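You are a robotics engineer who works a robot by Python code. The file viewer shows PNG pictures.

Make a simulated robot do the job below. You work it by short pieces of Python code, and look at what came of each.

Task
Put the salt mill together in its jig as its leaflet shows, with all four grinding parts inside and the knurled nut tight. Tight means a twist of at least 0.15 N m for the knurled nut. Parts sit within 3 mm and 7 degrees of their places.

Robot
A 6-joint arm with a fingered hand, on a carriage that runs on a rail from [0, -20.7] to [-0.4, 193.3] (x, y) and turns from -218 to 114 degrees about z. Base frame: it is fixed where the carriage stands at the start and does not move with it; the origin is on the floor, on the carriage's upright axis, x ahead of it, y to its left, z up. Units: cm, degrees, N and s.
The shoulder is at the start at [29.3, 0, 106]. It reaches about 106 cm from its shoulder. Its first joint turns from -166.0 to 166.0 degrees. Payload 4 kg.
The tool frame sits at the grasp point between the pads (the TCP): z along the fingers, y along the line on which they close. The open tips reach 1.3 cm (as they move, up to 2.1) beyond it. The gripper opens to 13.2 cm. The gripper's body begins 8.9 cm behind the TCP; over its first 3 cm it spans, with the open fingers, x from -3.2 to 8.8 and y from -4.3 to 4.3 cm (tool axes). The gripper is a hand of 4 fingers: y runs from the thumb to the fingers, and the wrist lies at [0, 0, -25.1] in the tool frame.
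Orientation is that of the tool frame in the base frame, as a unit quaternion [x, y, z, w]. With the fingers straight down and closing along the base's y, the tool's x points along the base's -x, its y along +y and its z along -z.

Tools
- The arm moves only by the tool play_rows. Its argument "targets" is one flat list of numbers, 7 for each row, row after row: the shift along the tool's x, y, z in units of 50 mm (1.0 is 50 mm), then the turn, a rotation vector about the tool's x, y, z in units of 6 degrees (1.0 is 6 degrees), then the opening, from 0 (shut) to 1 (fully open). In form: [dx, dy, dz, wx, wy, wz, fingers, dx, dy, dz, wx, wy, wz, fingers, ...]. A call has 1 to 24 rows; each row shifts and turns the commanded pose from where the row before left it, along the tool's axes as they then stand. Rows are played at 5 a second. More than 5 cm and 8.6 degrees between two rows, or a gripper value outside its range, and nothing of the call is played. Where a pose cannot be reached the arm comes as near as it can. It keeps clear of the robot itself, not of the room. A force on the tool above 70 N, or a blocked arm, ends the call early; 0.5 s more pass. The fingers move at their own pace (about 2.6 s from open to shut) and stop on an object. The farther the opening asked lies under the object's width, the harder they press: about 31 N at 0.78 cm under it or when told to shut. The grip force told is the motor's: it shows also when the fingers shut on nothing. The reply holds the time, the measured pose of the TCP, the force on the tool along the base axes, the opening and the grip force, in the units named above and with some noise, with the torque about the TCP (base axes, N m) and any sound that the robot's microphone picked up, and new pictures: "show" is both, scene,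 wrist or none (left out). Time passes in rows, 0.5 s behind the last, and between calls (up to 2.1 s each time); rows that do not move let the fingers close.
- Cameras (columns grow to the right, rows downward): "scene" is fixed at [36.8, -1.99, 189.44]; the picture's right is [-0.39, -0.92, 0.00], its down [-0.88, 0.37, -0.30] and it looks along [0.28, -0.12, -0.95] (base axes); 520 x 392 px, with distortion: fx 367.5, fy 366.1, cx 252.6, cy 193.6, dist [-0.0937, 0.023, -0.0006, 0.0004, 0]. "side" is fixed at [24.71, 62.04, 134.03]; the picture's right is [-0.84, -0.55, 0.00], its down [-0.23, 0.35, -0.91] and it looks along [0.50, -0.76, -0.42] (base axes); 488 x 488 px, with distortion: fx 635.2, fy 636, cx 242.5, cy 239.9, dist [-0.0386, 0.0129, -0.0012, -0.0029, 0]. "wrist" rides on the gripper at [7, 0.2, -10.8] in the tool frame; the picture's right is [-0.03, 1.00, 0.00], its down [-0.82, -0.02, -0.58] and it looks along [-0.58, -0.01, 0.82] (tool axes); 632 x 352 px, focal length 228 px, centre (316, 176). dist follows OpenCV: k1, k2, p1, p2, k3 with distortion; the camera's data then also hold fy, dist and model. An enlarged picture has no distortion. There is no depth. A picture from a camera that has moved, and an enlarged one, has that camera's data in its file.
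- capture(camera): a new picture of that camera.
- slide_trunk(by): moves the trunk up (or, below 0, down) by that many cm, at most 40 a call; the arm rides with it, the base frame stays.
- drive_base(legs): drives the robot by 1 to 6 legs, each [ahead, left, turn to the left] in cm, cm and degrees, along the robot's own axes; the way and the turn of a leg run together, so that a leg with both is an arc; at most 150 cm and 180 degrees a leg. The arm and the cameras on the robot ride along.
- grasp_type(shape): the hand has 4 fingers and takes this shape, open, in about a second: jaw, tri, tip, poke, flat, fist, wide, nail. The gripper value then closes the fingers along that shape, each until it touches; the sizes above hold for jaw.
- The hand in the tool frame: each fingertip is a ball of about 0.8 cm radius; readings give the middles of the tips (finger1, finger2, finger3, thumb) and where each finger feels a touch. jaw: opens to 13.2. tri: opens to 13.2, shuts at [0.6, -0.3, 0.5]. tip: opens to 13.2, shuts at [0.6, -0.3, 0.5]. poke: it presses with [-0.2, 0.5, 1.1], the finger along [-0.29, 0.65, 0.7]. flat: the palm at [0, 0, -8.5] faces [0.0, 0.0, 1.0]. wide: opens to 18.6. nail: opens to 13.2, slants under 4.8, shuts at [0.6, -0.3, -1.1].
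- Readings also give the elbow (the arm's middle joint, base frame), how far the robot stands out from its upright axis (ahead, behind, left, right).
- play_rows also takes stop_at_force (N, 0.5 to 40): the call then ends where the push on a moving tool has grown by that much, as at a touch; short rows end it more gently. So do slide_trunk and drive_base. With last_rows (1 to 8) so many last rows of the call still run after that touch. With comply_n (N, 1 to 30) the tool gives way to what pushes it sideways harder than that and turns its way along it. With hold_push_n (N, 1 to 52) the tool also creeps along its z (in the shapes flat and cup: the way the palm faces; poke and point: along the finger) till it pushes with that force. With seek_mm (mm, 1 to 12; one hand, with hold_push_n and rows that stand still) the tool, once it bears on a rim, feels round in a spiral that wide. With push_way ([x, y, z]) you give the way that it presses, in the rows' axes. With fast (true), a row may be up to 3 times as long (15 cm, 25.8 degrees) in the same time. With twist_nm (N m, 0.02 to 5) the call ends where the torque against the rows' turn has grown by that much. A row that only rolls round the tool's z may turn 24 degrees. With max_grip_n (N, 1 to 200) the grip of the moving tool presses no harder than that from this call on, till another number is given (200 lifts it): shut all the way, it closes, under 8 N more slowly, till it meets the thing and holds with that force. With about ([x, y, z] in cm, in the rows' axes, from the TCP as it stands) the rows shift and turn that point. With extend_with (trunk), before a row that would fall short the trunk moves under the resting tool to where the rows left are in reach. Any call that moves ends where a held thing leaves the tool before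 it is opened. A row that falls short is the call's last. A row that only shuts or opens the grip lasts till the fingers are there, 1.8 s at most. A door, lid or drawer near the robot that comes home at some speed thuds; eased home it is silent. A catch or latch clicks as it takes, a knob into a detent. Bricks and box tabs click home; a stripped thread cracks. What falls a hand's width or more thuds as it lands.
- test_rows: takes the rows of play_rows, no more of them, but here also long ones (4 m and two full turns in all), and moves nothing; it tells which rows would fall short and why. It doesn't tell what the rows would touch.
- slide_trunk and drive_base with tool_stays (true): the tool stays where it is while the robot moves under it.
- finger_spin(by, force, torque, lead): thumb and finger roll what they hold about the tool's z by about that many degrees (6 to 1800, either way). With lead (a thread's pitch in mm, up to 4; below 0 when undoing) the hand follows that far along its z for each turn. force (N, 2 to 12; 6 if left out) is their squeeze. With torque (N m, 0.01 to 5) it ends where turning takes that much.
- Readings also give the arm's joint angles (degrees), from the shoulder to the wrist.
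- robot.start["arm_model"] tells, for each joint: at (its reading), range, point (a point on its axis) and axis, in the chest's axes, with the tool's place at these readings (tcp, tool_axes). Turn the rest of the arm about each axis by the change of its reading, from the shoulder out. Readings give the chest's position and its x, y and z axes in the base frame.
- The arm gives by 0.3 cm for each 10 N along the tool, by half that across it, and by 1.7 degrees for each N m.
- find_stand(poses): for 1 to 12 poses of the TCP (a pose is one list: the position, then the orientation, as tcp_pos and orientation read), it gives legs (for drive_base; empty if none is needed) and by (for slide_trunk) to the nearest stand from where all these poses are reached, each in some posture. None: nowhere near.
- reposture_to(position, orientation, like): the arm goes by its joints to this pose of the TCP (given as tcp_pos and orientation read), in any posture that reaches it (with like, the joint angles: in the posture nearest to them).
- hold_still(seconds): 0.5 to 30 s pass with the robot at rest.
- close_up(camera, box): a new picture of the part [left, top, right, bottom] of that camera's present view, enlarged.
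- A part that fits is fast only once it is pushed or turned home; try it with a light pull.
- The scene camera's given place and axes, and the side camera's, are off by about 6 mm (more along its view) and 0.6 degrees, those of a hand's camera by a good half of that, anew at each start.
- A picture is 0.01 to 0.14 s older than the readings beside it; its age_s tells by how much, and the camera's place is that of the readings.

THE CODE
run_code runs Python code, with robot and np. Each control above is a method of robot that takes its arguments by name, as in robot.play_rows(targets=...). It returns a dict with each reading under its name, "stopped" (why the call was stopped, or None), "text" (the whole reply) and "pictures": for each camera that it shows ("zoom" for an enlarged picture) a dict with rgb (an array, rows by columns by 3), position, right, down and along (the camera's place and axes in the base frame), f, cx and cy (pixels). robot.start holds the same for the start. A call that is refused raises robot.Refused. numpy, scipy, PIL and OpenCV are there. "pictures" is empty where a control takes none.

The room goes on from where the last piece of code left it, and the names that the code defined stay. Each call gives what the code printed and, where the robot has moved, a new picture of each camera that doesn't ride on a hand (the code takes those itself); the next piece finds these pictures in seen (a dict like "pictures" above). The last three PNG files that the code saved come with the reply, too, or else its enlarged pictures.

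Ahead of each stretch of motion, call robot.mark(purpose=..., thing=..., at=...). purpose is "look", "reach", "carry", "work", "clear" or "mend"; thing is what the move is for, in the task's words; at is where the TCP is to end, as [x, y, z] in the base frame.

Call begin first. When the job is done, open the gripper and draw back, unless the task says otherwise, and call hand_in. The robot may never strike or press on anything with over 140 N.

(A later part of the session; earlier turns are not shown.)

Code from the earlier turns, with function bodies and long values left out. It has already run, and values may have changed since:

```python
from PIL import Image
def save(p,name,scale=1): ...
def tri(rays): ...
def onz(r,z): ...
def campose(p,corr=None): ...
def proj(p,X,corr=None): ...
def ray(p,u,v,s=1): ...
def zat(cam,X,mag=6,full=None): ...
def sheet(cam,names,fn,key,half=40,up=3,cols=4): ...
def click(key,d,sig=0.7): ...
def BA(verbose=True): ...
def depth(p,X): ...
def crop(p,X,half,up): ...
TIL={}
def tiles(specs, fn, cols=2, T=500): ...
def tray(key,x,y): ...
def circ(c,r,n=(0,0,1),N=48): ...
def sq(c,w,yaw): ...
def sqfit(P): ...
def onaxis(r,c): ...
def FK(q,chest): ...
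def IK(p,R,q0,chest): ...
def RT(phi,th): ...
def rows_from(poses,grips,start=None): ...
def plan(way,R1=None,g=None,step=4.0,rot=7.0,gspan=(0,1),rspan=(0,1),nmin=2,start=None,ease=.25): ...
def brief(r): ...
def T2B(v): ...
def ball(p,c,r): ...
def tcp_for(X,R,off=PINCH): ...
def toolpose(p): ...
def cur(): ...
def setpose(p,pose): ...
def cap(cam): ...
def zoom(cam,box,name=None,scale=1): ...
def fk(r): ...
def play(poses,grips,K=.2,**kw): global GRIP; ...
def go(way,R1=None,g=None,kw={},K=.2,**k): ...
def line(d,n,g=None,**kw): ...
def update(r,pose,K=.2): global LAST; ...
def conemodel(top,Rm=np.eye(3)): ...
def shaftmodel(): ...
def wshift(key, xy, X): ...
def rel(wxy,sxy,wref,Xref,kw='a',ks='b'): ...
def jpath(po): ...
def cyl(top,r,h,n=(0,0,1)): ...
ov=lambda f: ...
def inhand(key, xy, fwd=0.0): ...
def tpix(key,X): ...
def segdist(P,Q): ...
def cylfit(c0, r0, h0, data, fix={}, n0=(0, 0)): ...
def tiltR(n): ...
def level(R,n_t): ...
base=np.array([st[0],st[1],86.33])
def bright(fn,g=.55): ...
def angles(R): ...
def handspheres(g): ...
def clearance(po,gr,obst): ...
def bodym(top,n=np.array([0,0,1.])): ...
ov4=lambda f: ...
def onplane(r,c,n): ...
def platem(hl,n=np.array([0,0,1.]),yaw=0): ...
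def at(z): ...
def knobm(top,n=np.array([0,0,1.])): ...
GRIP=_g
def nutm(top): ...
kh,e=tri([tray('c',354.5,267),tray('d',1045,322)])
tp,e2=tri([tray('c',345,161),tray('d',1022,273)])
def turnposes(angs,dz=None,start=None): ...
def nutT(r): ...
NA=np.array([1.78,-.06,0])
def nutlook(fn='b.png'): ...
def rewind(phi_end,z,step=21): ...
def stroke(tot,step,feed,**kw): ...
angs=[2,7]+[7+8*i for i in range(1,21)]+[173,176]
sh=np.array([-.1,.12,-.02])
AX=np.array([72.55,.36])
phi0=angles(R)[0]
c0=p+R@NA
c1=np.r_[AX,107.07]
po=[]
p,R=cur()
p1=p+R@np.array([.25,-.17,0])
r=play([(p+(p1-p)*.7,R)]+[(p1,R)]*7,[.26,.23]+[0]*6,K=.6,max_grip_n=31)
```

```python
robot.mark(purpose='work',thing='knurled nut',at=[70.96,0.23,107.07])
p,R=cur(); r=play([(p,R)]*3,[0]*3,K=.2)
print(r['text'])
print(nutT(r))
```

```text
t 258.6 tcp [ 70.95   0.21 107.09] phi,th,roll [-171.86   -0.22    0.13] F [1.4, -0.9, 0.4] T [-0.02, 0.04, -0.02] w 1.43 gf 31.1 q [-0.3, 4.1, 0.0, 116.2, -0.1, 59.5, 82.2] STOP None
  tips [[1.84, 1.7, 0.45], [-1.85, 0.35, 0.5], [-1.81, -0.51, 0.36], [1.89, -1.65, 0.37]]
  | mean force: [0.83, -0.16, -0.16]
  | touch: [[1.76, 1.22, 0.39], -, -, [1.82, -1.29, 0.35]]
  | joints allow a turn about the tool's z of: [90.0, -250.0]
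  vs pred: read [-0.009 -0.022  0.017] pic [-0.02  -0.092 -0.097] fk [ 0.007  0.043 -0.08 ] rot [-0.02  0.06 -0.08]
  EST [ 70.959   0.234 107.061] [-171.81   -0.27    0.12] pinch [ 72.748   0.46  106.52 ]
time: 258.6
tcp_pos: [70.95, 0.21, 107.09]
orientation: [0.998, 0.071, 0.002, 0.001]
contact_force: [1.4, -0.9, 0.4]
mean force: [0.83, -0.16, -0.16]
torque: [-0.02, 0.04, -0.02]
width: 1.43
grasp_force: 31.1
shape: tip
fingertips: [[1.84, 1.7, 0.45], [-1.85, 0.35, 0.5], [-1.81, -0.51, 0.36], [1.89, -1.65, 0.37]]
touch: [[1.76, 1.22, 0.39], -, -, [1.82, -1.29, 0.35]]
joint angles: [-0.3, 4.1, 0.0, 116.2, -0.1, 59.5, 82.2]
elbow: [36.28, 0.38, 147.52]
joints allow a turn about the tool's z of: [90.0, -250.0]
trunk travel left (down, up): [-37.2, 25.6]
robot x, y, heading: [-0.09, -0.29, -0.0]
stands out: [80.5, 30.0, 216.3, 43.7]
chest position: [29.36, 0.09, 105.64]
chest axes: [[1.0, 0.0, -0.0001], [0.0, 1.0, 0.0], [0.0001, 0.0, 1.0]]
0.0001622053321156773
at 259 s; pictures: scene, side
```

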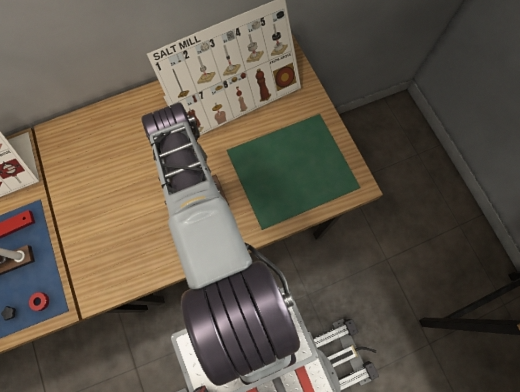

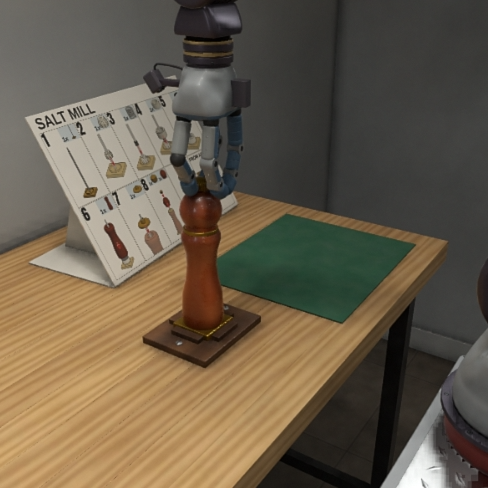

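```python
po=turnposes([2.0*i for i in range(1,13)]); r=play(po,[0]*len(po),K=.8,twist_nm=.23); print(r['stopped']); print(nutT(r)); nutlook()
```

```text
t 262.5 tcp [ 70.99   0.93 106.93] phi,th,roll [164.48  -0.14   0.21] F [-0.8, -0.5, 0.8] T [0.0, 0.05, 0.14] w 1.44 gf 31.0 q [-1.4, 4.3, 0.0, 116.0, -0.3, 59.7, 107.0] STOP None
  tips [[1.84, 1.7, 0.45], [-1.85, 0.35, 0.5], [-1.81, -0.51, 0.36], [1.75, -1.75, 0.38]]
  | touch: [[1.78, 1.19, 0.4], -, -, [1.81, -1.14, 0.43]]
  | joints allow a turn about the tool's z of: [60.0, -280.0]
  vs pred: read [ 0.007 -0.044 -0.131] pic [ 0.052 -0.046 -0.152] fk [ 0.032  0.021 -0.093] rot [-0.07  0.18  0.32]
  EST [ 71.006   0.971 106.973] [164.45  -0.14   0.21] pinch [ 72.733   0.458 106.428]
None
0.15200917562185212
at 262 s; pictures: scene, side, b.png
```

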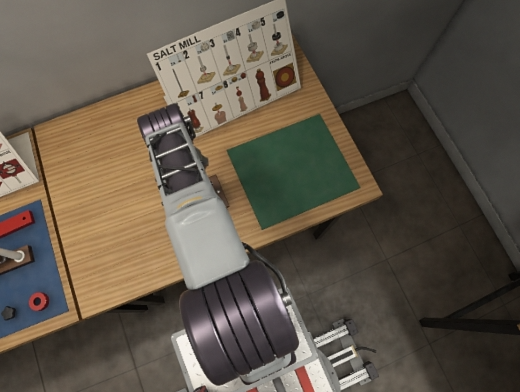

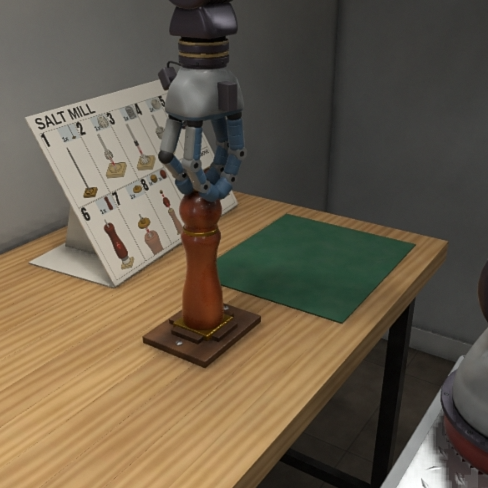

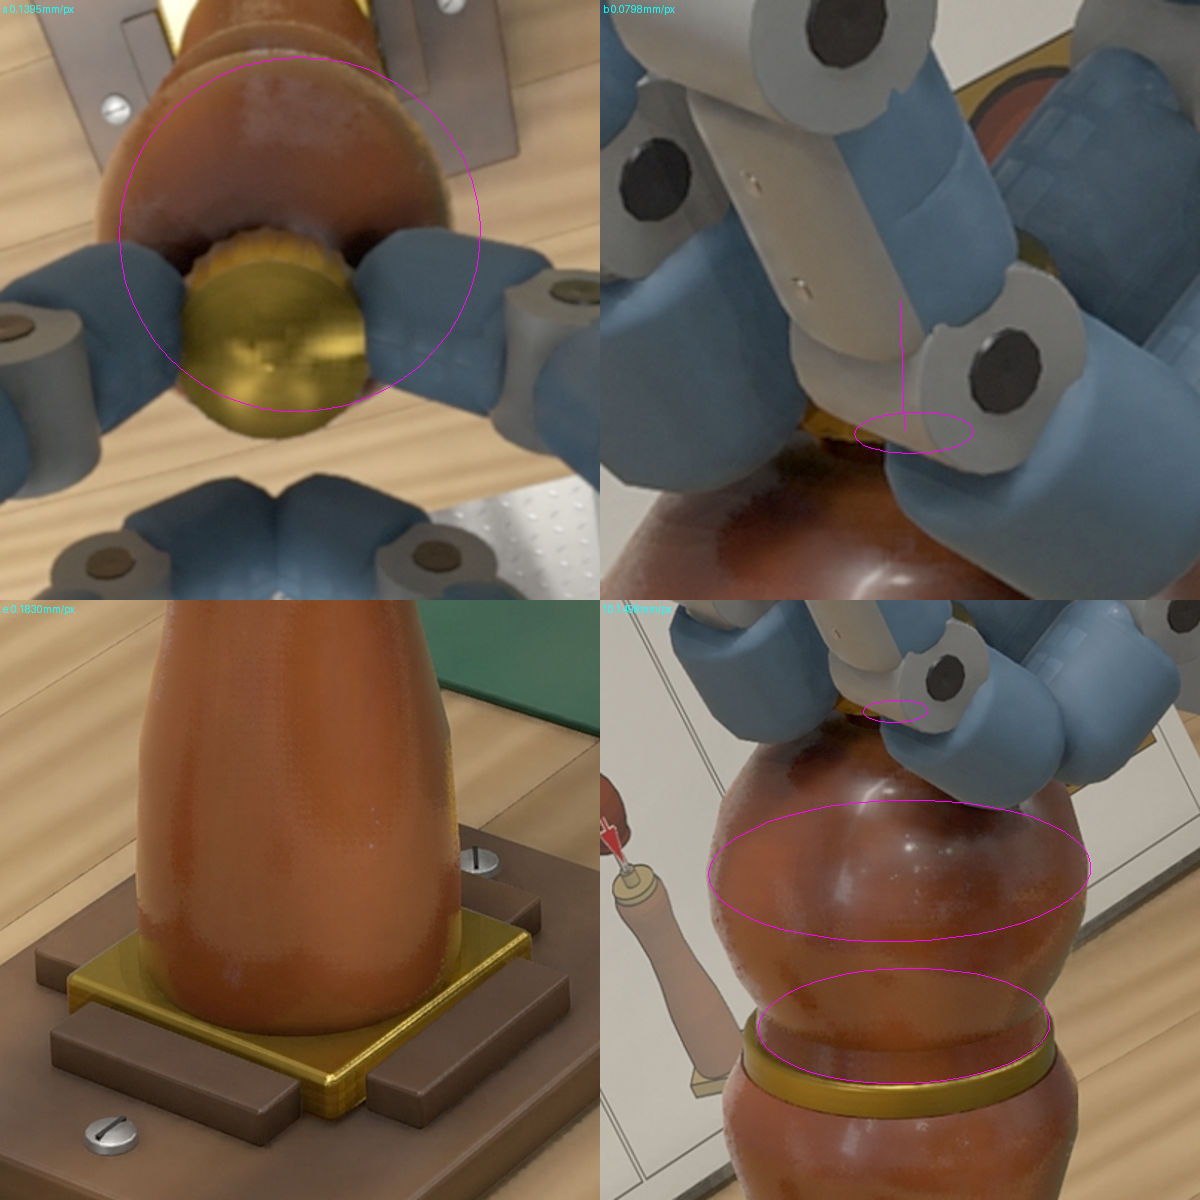

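```python
import copy
po=turnposes([2.0*i for i in range(1,11)]); r=play(po,[0]*len(po),K=.8,twist_nm=.09); print(r['stopped']); print(nutT(r)); nutlook()
```

```text
t 265.6 tcp [ 71.26   1.47 107.05] phi,th,roll [144.36  -0.11   0.33] F [0.0, -1.7, 0.4] T [0.0, 0.09, 0.16] w 1.44 gf 30.9 q [-2.3, 4.7, 0.0, 115.4, -0.4, 60.1, 128.1] STOP None
  tips [[1.75, 1.55, 0.44], [-1.85, 0.35, 0.5], [-1.81, -0.51, 0.36], [1.75, -1.75, 0.38]]
  | touch: [[1.77, 1.25, 0.43], -, -, [1.73, -1.19, 0.4]]
  | joints allow a turn about the tool's z of: [40.0, -300.0]
  vs pred: read [ 0.006 -0.068  0.077] pic [ 0.037 -0.152  0.079] fk [0.001 0.08  0.064] rot [-0.1   0.15 -0.07]
  EST [ 71.259   1.549 107.029] [144.4   -0.09   0.34] pinch [ 72.704   0.474 106.482]
None
0.18519810032254316
at 266 s; pictures: scene, side, b.png
```

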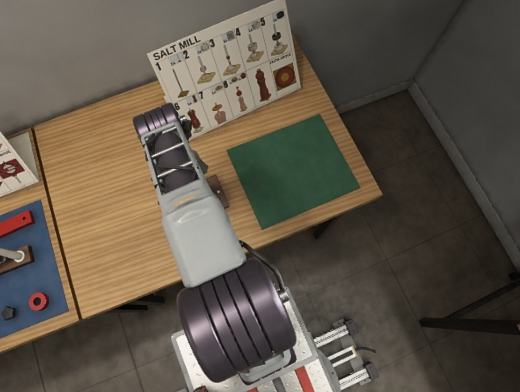

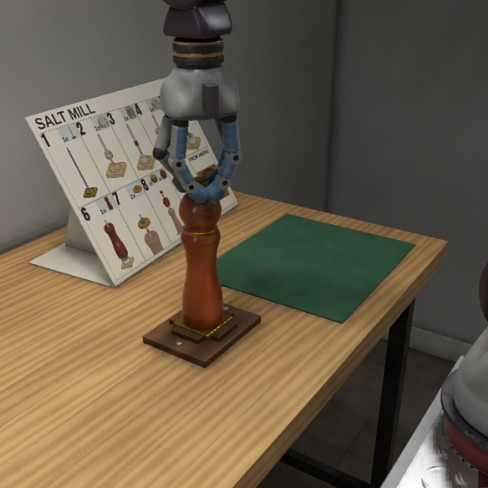

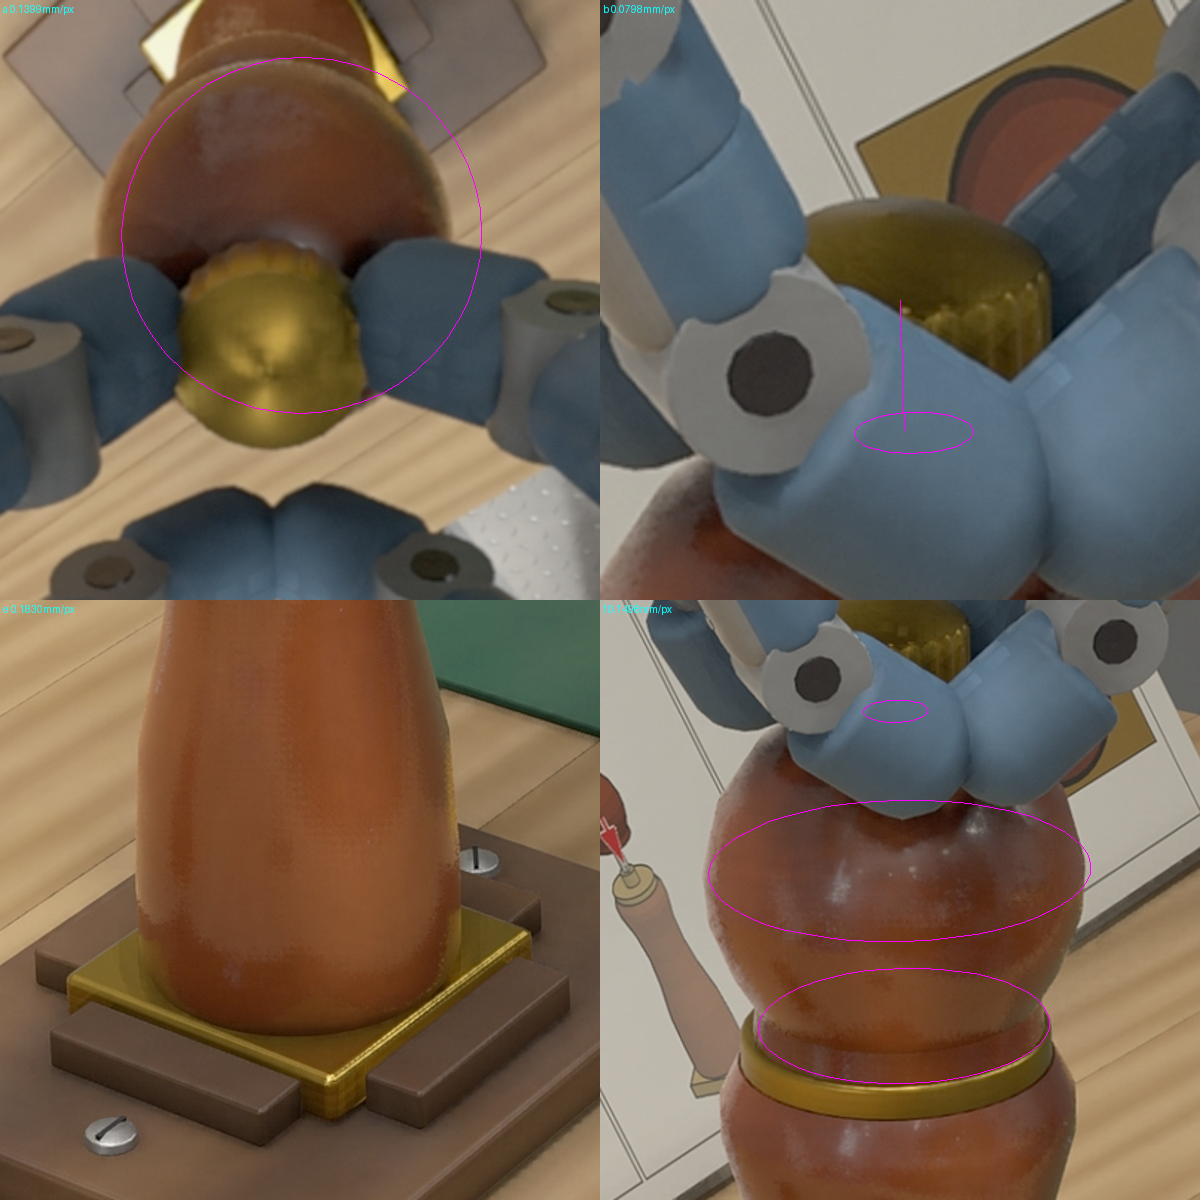

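```python
c=robot.capture(camera='wrist'); print([k for k in c.keys()]); print(c['text'])
```

```text
['stopped', 'text', 'taken', 'pictures']
taken
at 266 s; pictures: none, as the robot has not moved
```

```python
TT=[]
for i in range(5):
    h=robot.hold_still(seconds=0.5)
    TT.append(nutT(h)); print(h['time'],h['torque'],h['contact_force'],h.get('mean force'),round(TT[-1],3),h['grasp_force'])
print(np.mean(TT),np.std(TT))
```

```text
266.1 [0.02, 0.01, 0.13] [-0.4, -1.9, 0.8] [0.44, -1.06, -0.14] 0.162 31.5
266.6 [0.01, 0.01, 0.16] [-0.1, -1.4, 0.5] [-0.09, -0.94, -0.32] 0.182 30.5
267.1 [0.03, 0.04, 0.13] [-0.4, -0.9, -0.1] [0.14, -0.76, 0.42] 0.147 30.9
267.6 [0.03, 0.06, 0.13] [-1.1, -0.8, 0.2] [-0.13, -0.68, 0.04] 0.153 31.0
268.2 [0.06, 0.02, 0.1] [-0.1, -0.6, 0.5] [0.18, -0.83, -0.32] 0.11 31.2
0.15074817293359644 0.02356074016825469
at 268 s; pictures: scene, side
```

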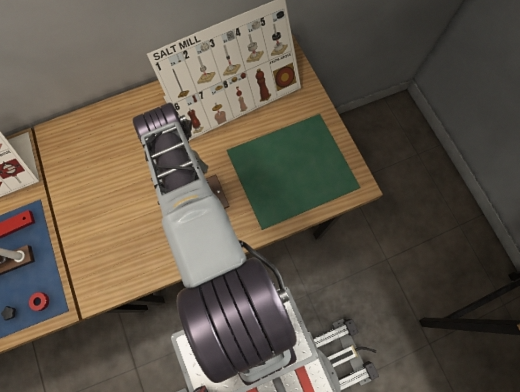

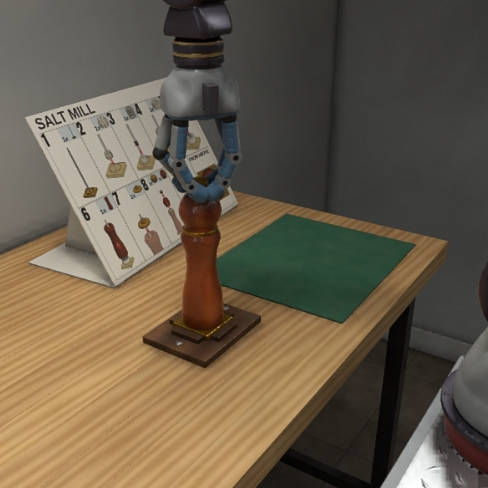

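```python
def knurl(fn):
    p,R=cur(); c=p+R@NA
    tiles([('k1','side',tp+[0,0,-.2],1.5),('k2','wrist',np.array([c[0],c[1],106.7]),1.6)],fn,T=700); bright(fn,.6)
    return Image.open(fn).copy()
A=knurl('k0.png')
po=turnposes([2.0*i for i in range(1,7)]); r=play(po,[0]*len(po),K=.8,twist_nm=.11); print(r['stopped']); print(nutT(r))
B=knurl('k0.png')
im=Image.new('RGB',(1400,1400)); im.paste(A,(0,0)); im.paste(B,(0,700)); im.save('k0.png')
```

```text
t 271.5 tcp [ 71.58   1.78 107.04] phi,th,roll [132.61   0.01   0.26] F [-0.9, -1.1, 0.0] T [0.03, 0.07, 0.19] w 1.42 gf 30.8 q [-2.5, 5.0, 0.0, 115.0, -0.1, 60.1, 139.8] STOP None
  tips [[1.75, 1.55, 0.44], [-1.85, 0.35, 0.5], [-1.81, -0.51, 0.36], [1.75, -1.75, 0.38]]
  | touch: [[1.77, 1.19, 0.41], -, -, [1.87, -1.26, 0.41]]
  | joints allow a turn about the tool's z of: [30.0, -310.0]
  vs pred: read [ 0.083 -0.056  0.011] pic [ 0.051 -0.075  0.008] fk [0.036 0.044 0.029] rot [ 0.18 -0.08  0.3 ]
  EST [ 71.537   1.839 107.046] [132.64  -0.03   0.2 ] pinch [ 72.733   0.493 106.497]
None
0.21516758240281159
at 271 s; pictures: scene, side, k0.png
```

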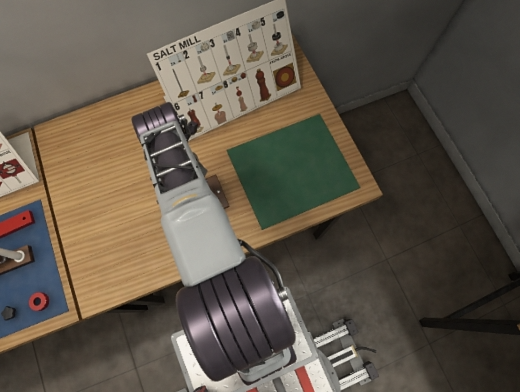

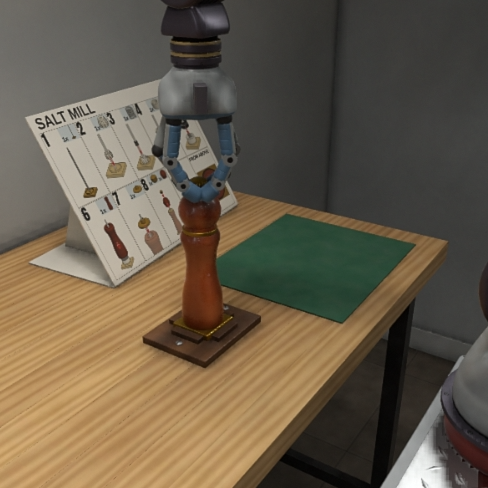

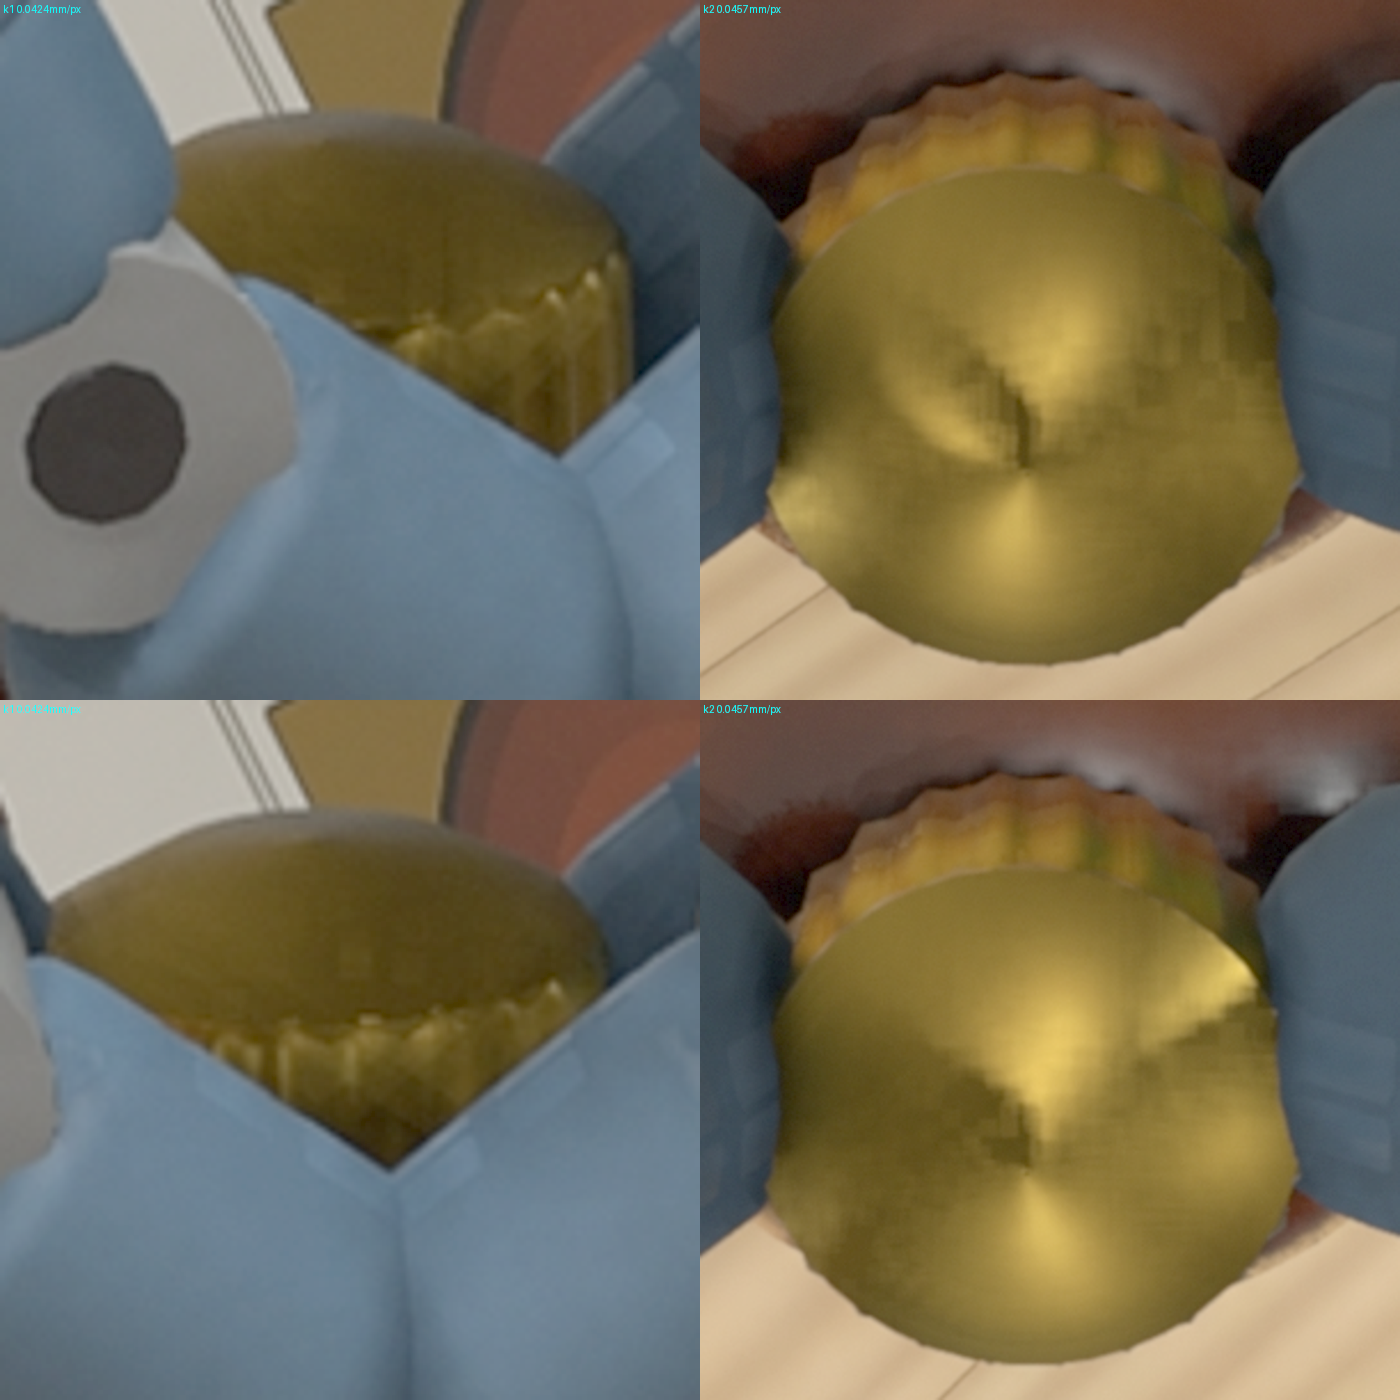

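```python
A=B
po=turnposes([2.0*i for i in range(1,11)]); r=play(po,[0]*len(po),K=.8,twist_nm=.11); print(r['stopped']); print(nutT(r))
B=knurl('k0.png')
im=Image.new('RGB',(1400,1400)); im.paste(A,(0,0)); im.paste(B,(0,700)); im.save('k0.png'); nutlook()
```

```text
t 274.0 tcp [ 72.1    2.22 107.08] phi,th,roll [112.68   0.19   0.13] F [-1.2, -1.9, -0.6] T [0.05, 0.0, 0.23] w 1.41 gf 30.8 q [-2.8, 5.6, 0.0, 114.2, 0.2, 60.4, 160.0] STOP None
  tips [[1.75, 1.55, 0.44], [-1.85, 0.35, 0.5], [-1.81, -0.51, 0.36], [1.75, -1.75, 0.38]]
  | touch: [[1.78, 1.19, 0.45], -, -, [1.76, -1.25, 0.4]]
  | joints allow a turn about the tool's z of: [10.0, -330.0]
  vs pred: read [0.054 0.03  0.034] pic [-0.061 -0.047  0.011] fk [-0.084  0.045  0.049] rot [0.26 0.03 0.04]
  EST [ 72.008   2.214 107.079] [112.67   0.17   0.14] pinch [ 72.673   0.542 106.523]
None
0.2635192841448142
at 274 s; pictures: scene, side, k0.png, b.png
```

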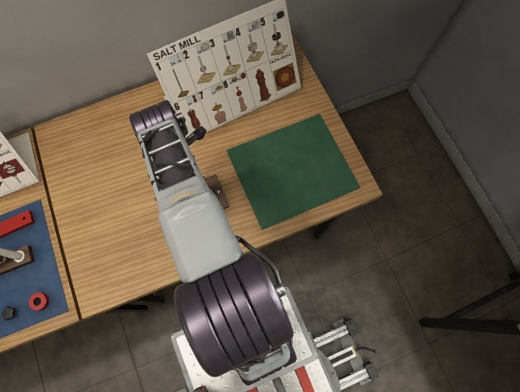

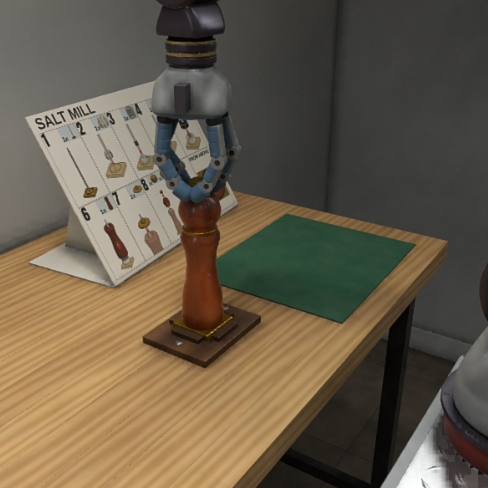

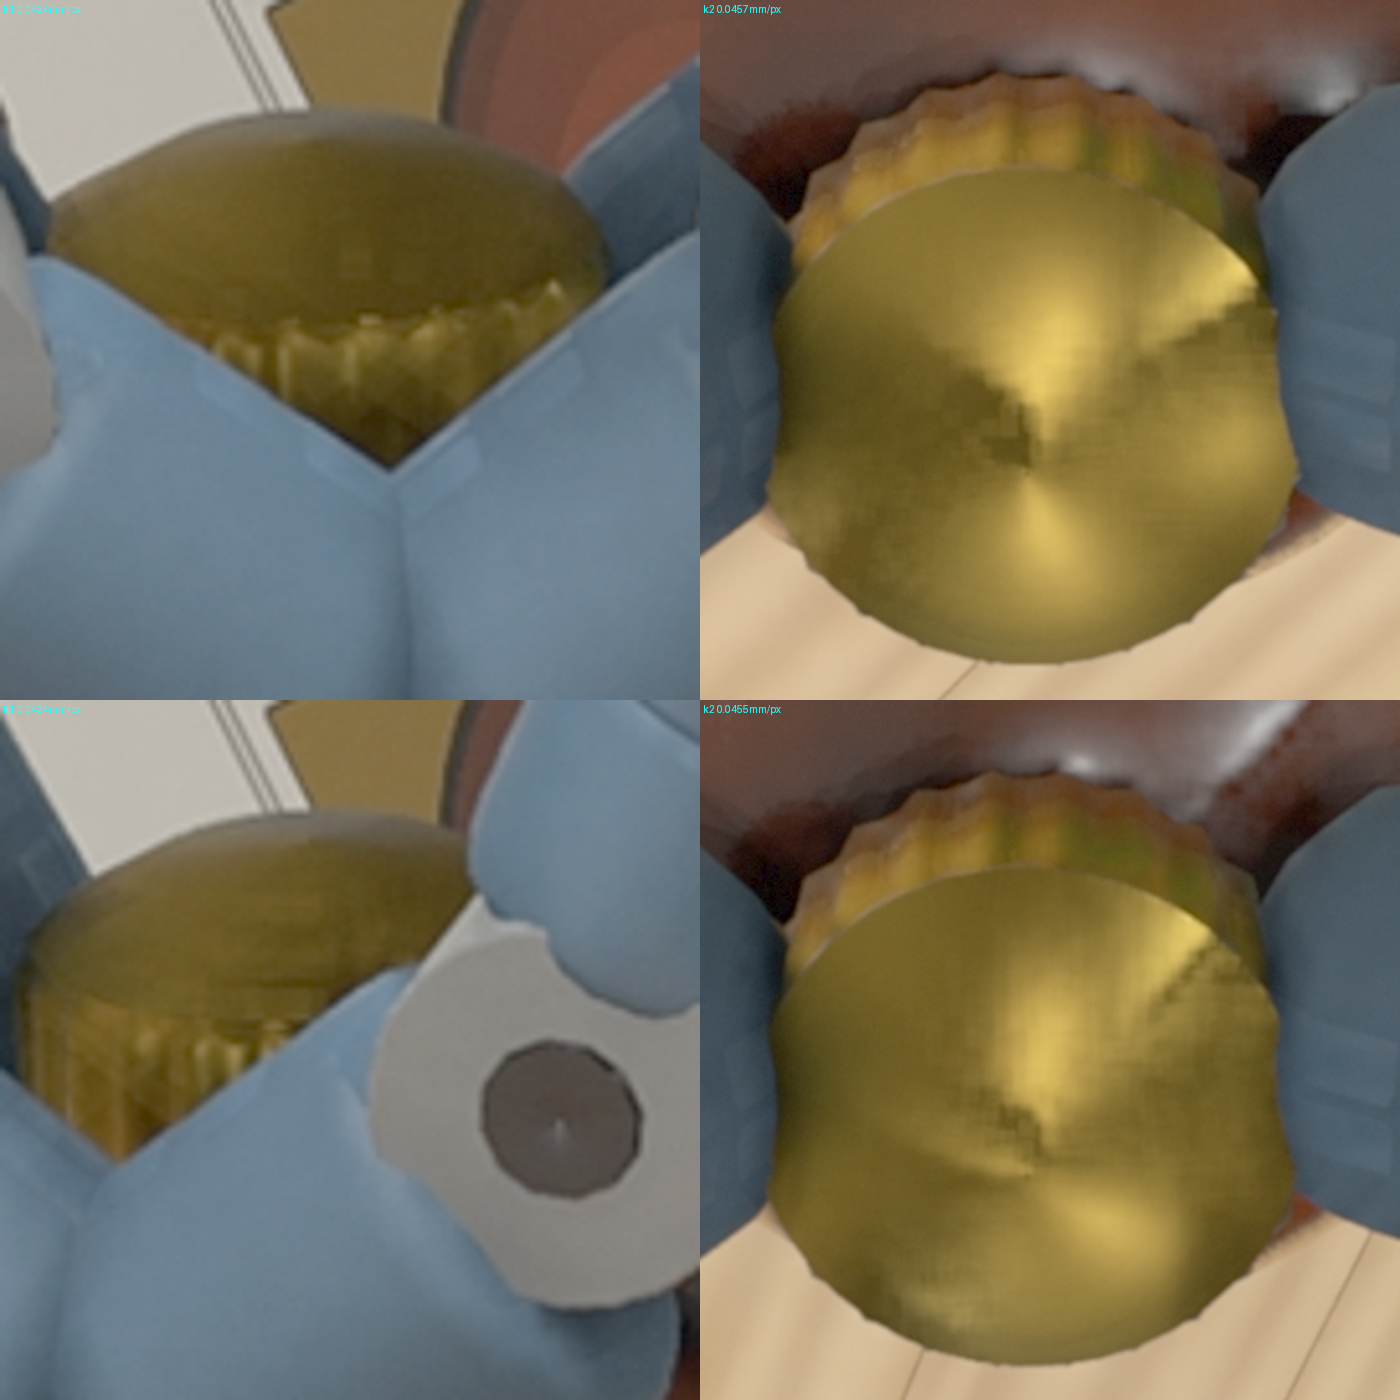

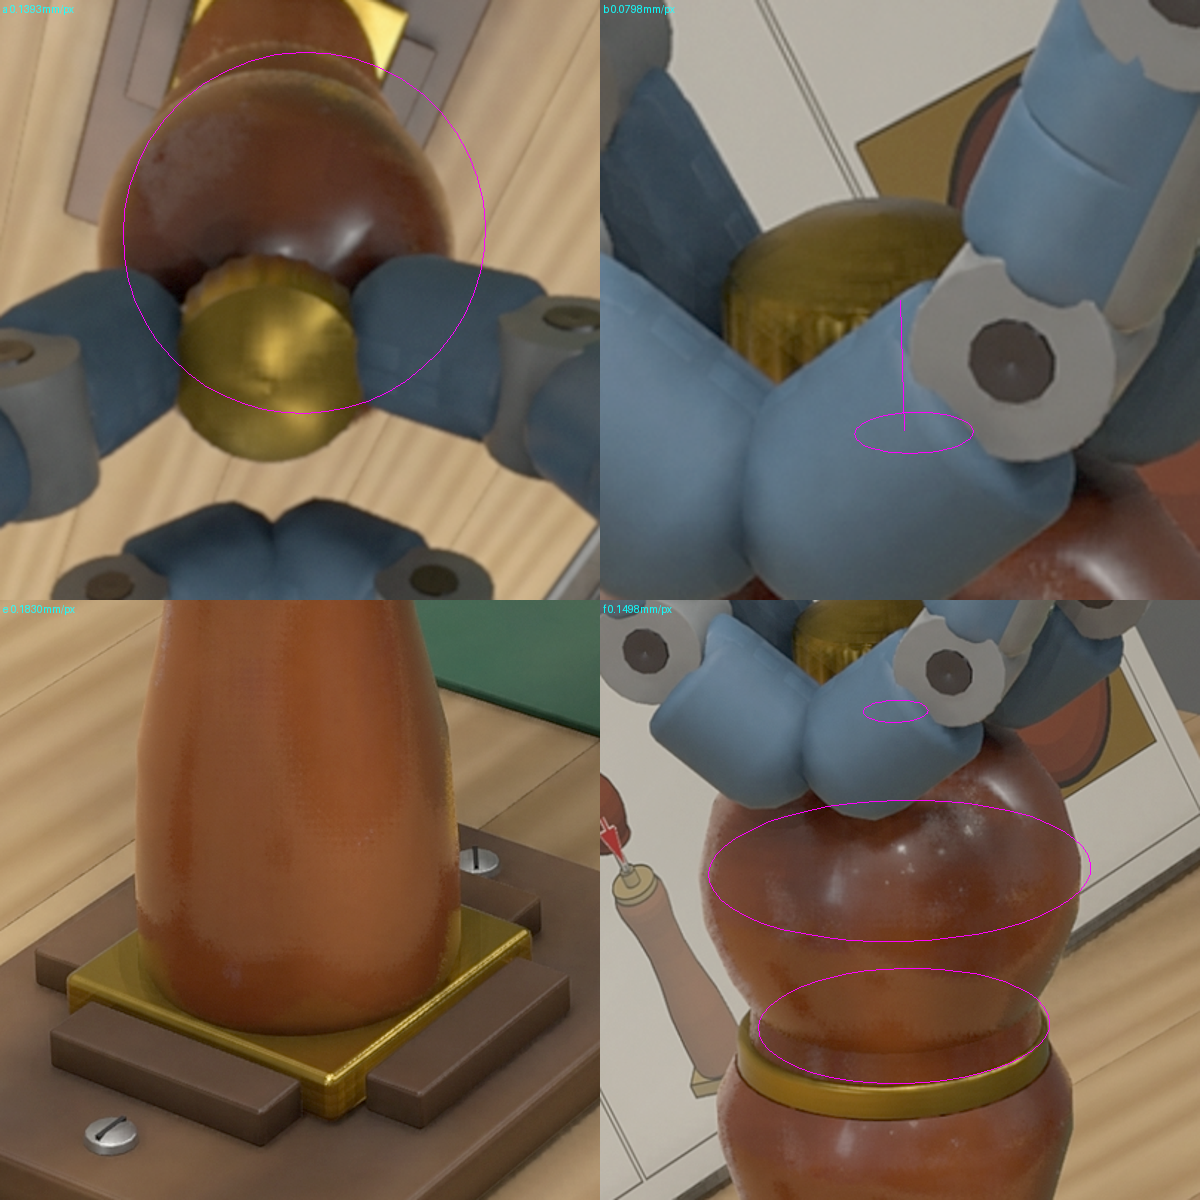

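```python
p,R=cur()
way=[p+[0,0,5],p+[-1,0,10],np.array([62,0,123.])]
po,gr=plan(way,RT(135,0),.26)
print(len(po)); 
for (a,b),g in zip(po,gr): print(np.round(a,2),round(g,2))
print(robot.test_rows(targets=rows_from(po,gr))['text'])
```

```text
7
[ 71.98   2.21 108.43] 0.02
[ 71.51   2.15 111.75] 0.06
[ 70.22   1.9  115.  ] 0.11
[ 68.19   1.47 117.83] 0.15
[ 65.72   0.9  120.24] 0.2
[ 63.1    0.27 122.25] 0.24
[ 62.   0. 123.] 0.26
every row is in reach
fingertips at the last pose, as now bent (base frame): [[62.1, -2.4, 122.6], [60.5, 1.0, 122.5], [61.1, 1.7, 122.6], [64.5, -0.1, 122.6]]
at 274 s; pictures: scene, side
```

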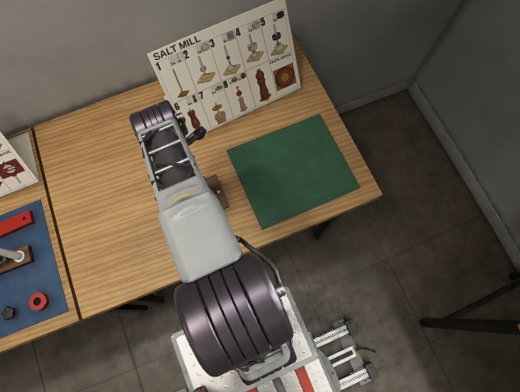

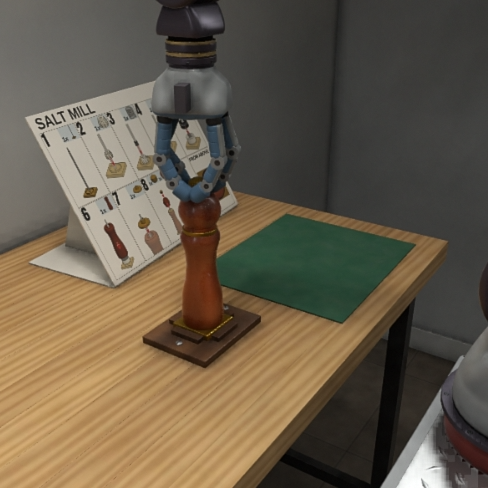

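```python
robot.mark(purpose='clear',thing='knurled nut',at=[62,0,123])
p,R=cur()
r=play([(p,R)],[.26])
assert r['width']>2.7 and r['grasp_force']<2, r['text']
p,R=cur()
r=go([p+[0,0,6],p+[-1,0,11],np.array([62,0,123.])],RT(135,0),.8,gspan=(.1,1),rspan=(.2,1))
print(r['text'])
tiles([('e','side',base+[0,0,1],5.5),('f','side',kh-[0,0,2],5),('g','side',base+[0,0,10],14),('w','wrist',kh,9)],'b.png',T=650); bright('b.png',.7)
```

```text
t 276.3 tcp [ 72.1    2.17 107.08] phi,th,roll [112.43   0.19   0.13] F [-0.6, -0.2, -0.1] T [0.0, -0.01, 0.0] w 3.51 gf 0.0 q [-2.8, 5.8, 0.0, 114.1, 0.1, 60.4, 160.5] STOP None
  tips [[1.84, 2.46, 0.51], [-1.73, 2.55, 0.49], [-1.81, -2.61, 0.51], [1.81, -2.59, 0.5]]
  | mean force: [-0.13, -0.63, -0.5]
  | joints allow a turn about the tool's z of: [10.0, -330.0]
  vs pred: read [ 0.092 -0.044  0.001] pic [ 0.031 -0.027 -0.024] fk [ 0.03  -0.004 -0.072] rot [-0.01  0.07 -0.4 ]
  EST [ 72.018   2.21  107.069] [112.59   0.17   0.15] pinch [ 72.679   0.538 106.514]
t 278.2 tcp [ 62.04  -0.2  122.97] phi,th,roll [134.61  -0.51   0.03] F [-0.7, -0.8, 0.2] T [0.02, -0.01, 0.0] w 7.71 gf 0.2 q [-0.1, -12.4, 0.0, 108.4, -0.4, 83.8, 135.5] STOP None
  tips [[1.82, 4.57, 0.63], [-1.82, 4.6, 0.49], [-1.8, -4.57, 0.58], [1.74, -4.67, 0.48]]
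  | joints allow a turn about the tool's z of: [30.0, -300.0]
  vs pred: read [ 0.04 -0.2  -0.03] pic [ 0.013 -0.177 -0.226] fk [ 0.063 -0.031 -0.167] rot [-0.39 -0.26 -0.39]
  EST [ 62.01   -0.018 122.972] [134.92  -0.09   0.02] pinch [ 63.261  -1.315 122.425]
time: 278.2
tcp_pos: [62.04, -0.2, 122.97]
orientation: [0.923, -0.386, 0.004, 0.002]
contact_force: [-0.7, -0.8, 0.2]
torque: [0.02, -0.01, 0.0]
width: 7.71
grasp_force: 0.2
shape: tip
fingertips: [[1.82, 4.57, 0.63], [-1.82, 4.6, 0.49], [-1.8, -4.57, 0.58], [1.74, -4.67, 0.48]]
joint angles: [-0.1, -12.4, 0.0, 108.4, -0.4, 83.8, 135.5]
elbow: [24.43, -0.13, 148.07]
joints allow a turn about the tool's z of: [30.0, -300.0]
trunk travel left (down, up): [-37.2, 25.6]
robot x, y, heading: [-0.09, -0.29, -0.0]
stands out: [69.3, 30.0, 216.3, 43.7]
chest position: [29.35, 0.09, 105.65]
chest axes: [[1.0, 0.0, 0.0], [0.0, 1.0, 0.0], [0.0, 0.0, 1.0]]
at 279 s; pictures: scene, side, b.png
```

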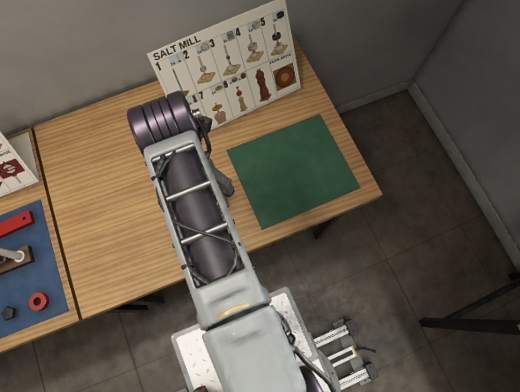

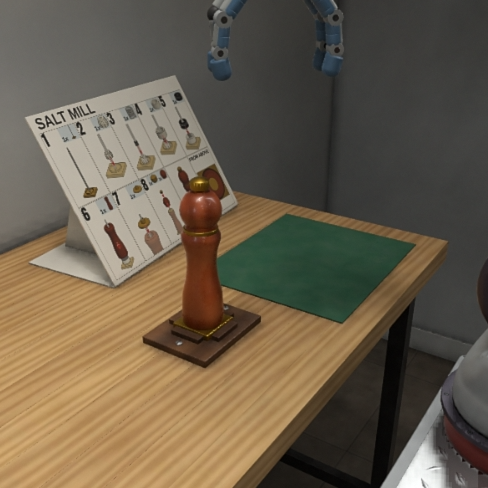

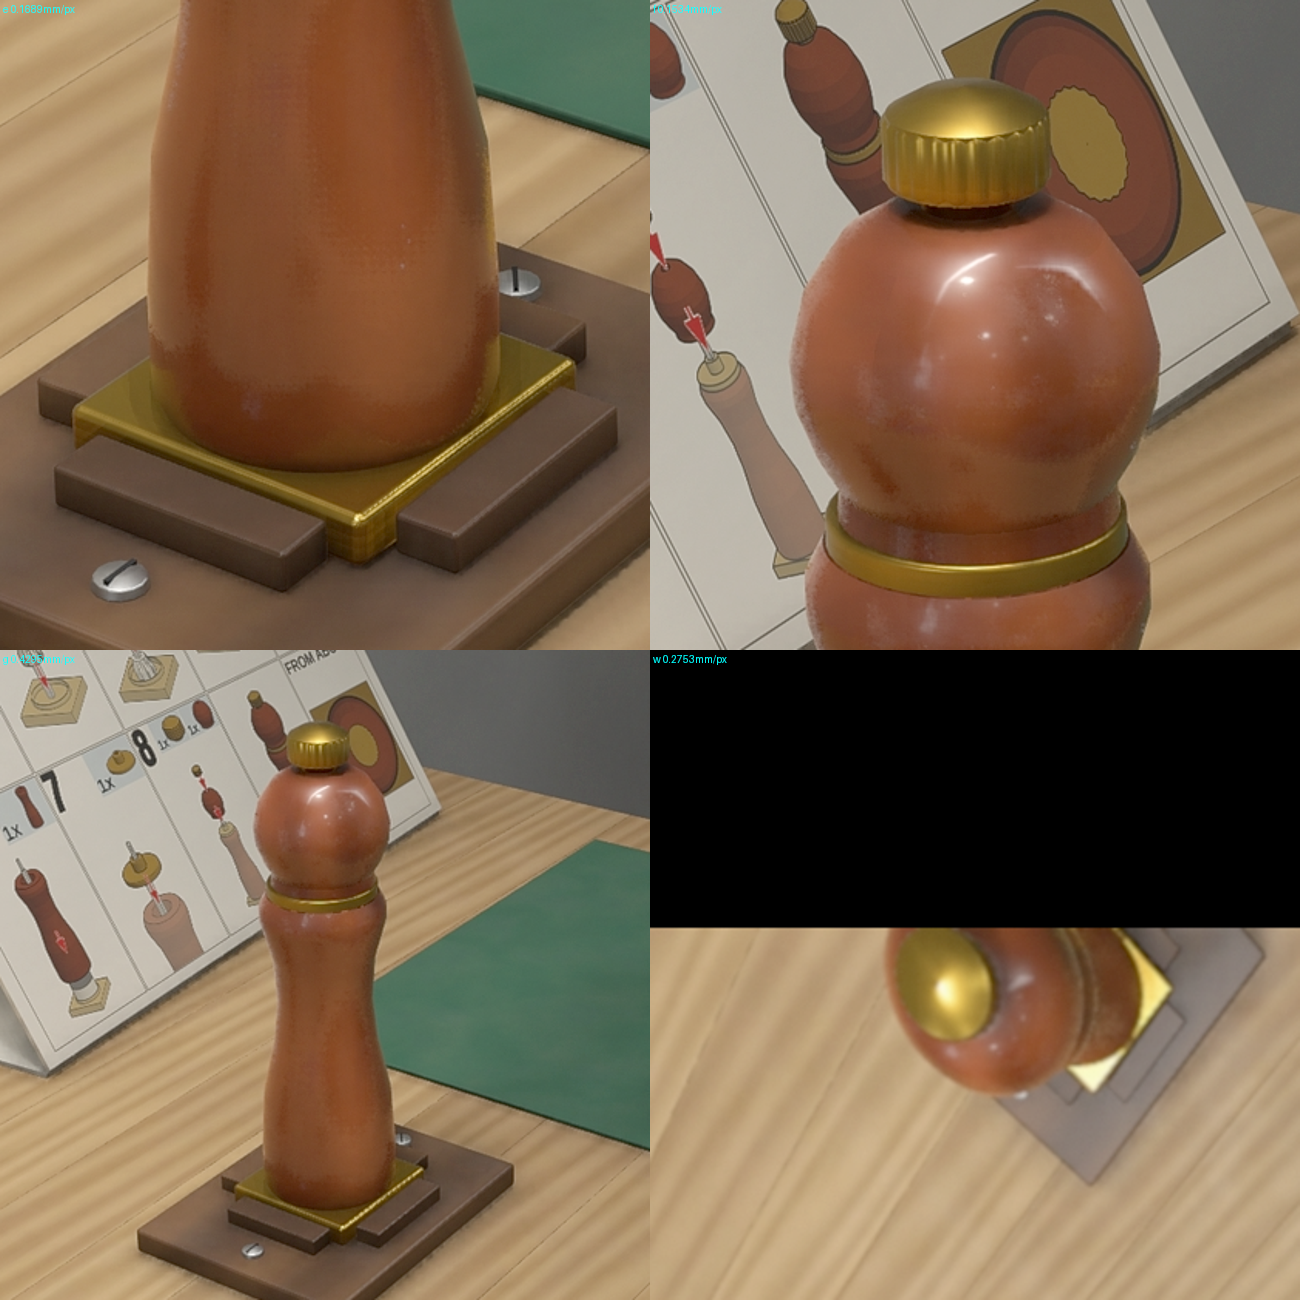

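Request:
hand_in()

```text
Handed in.
```

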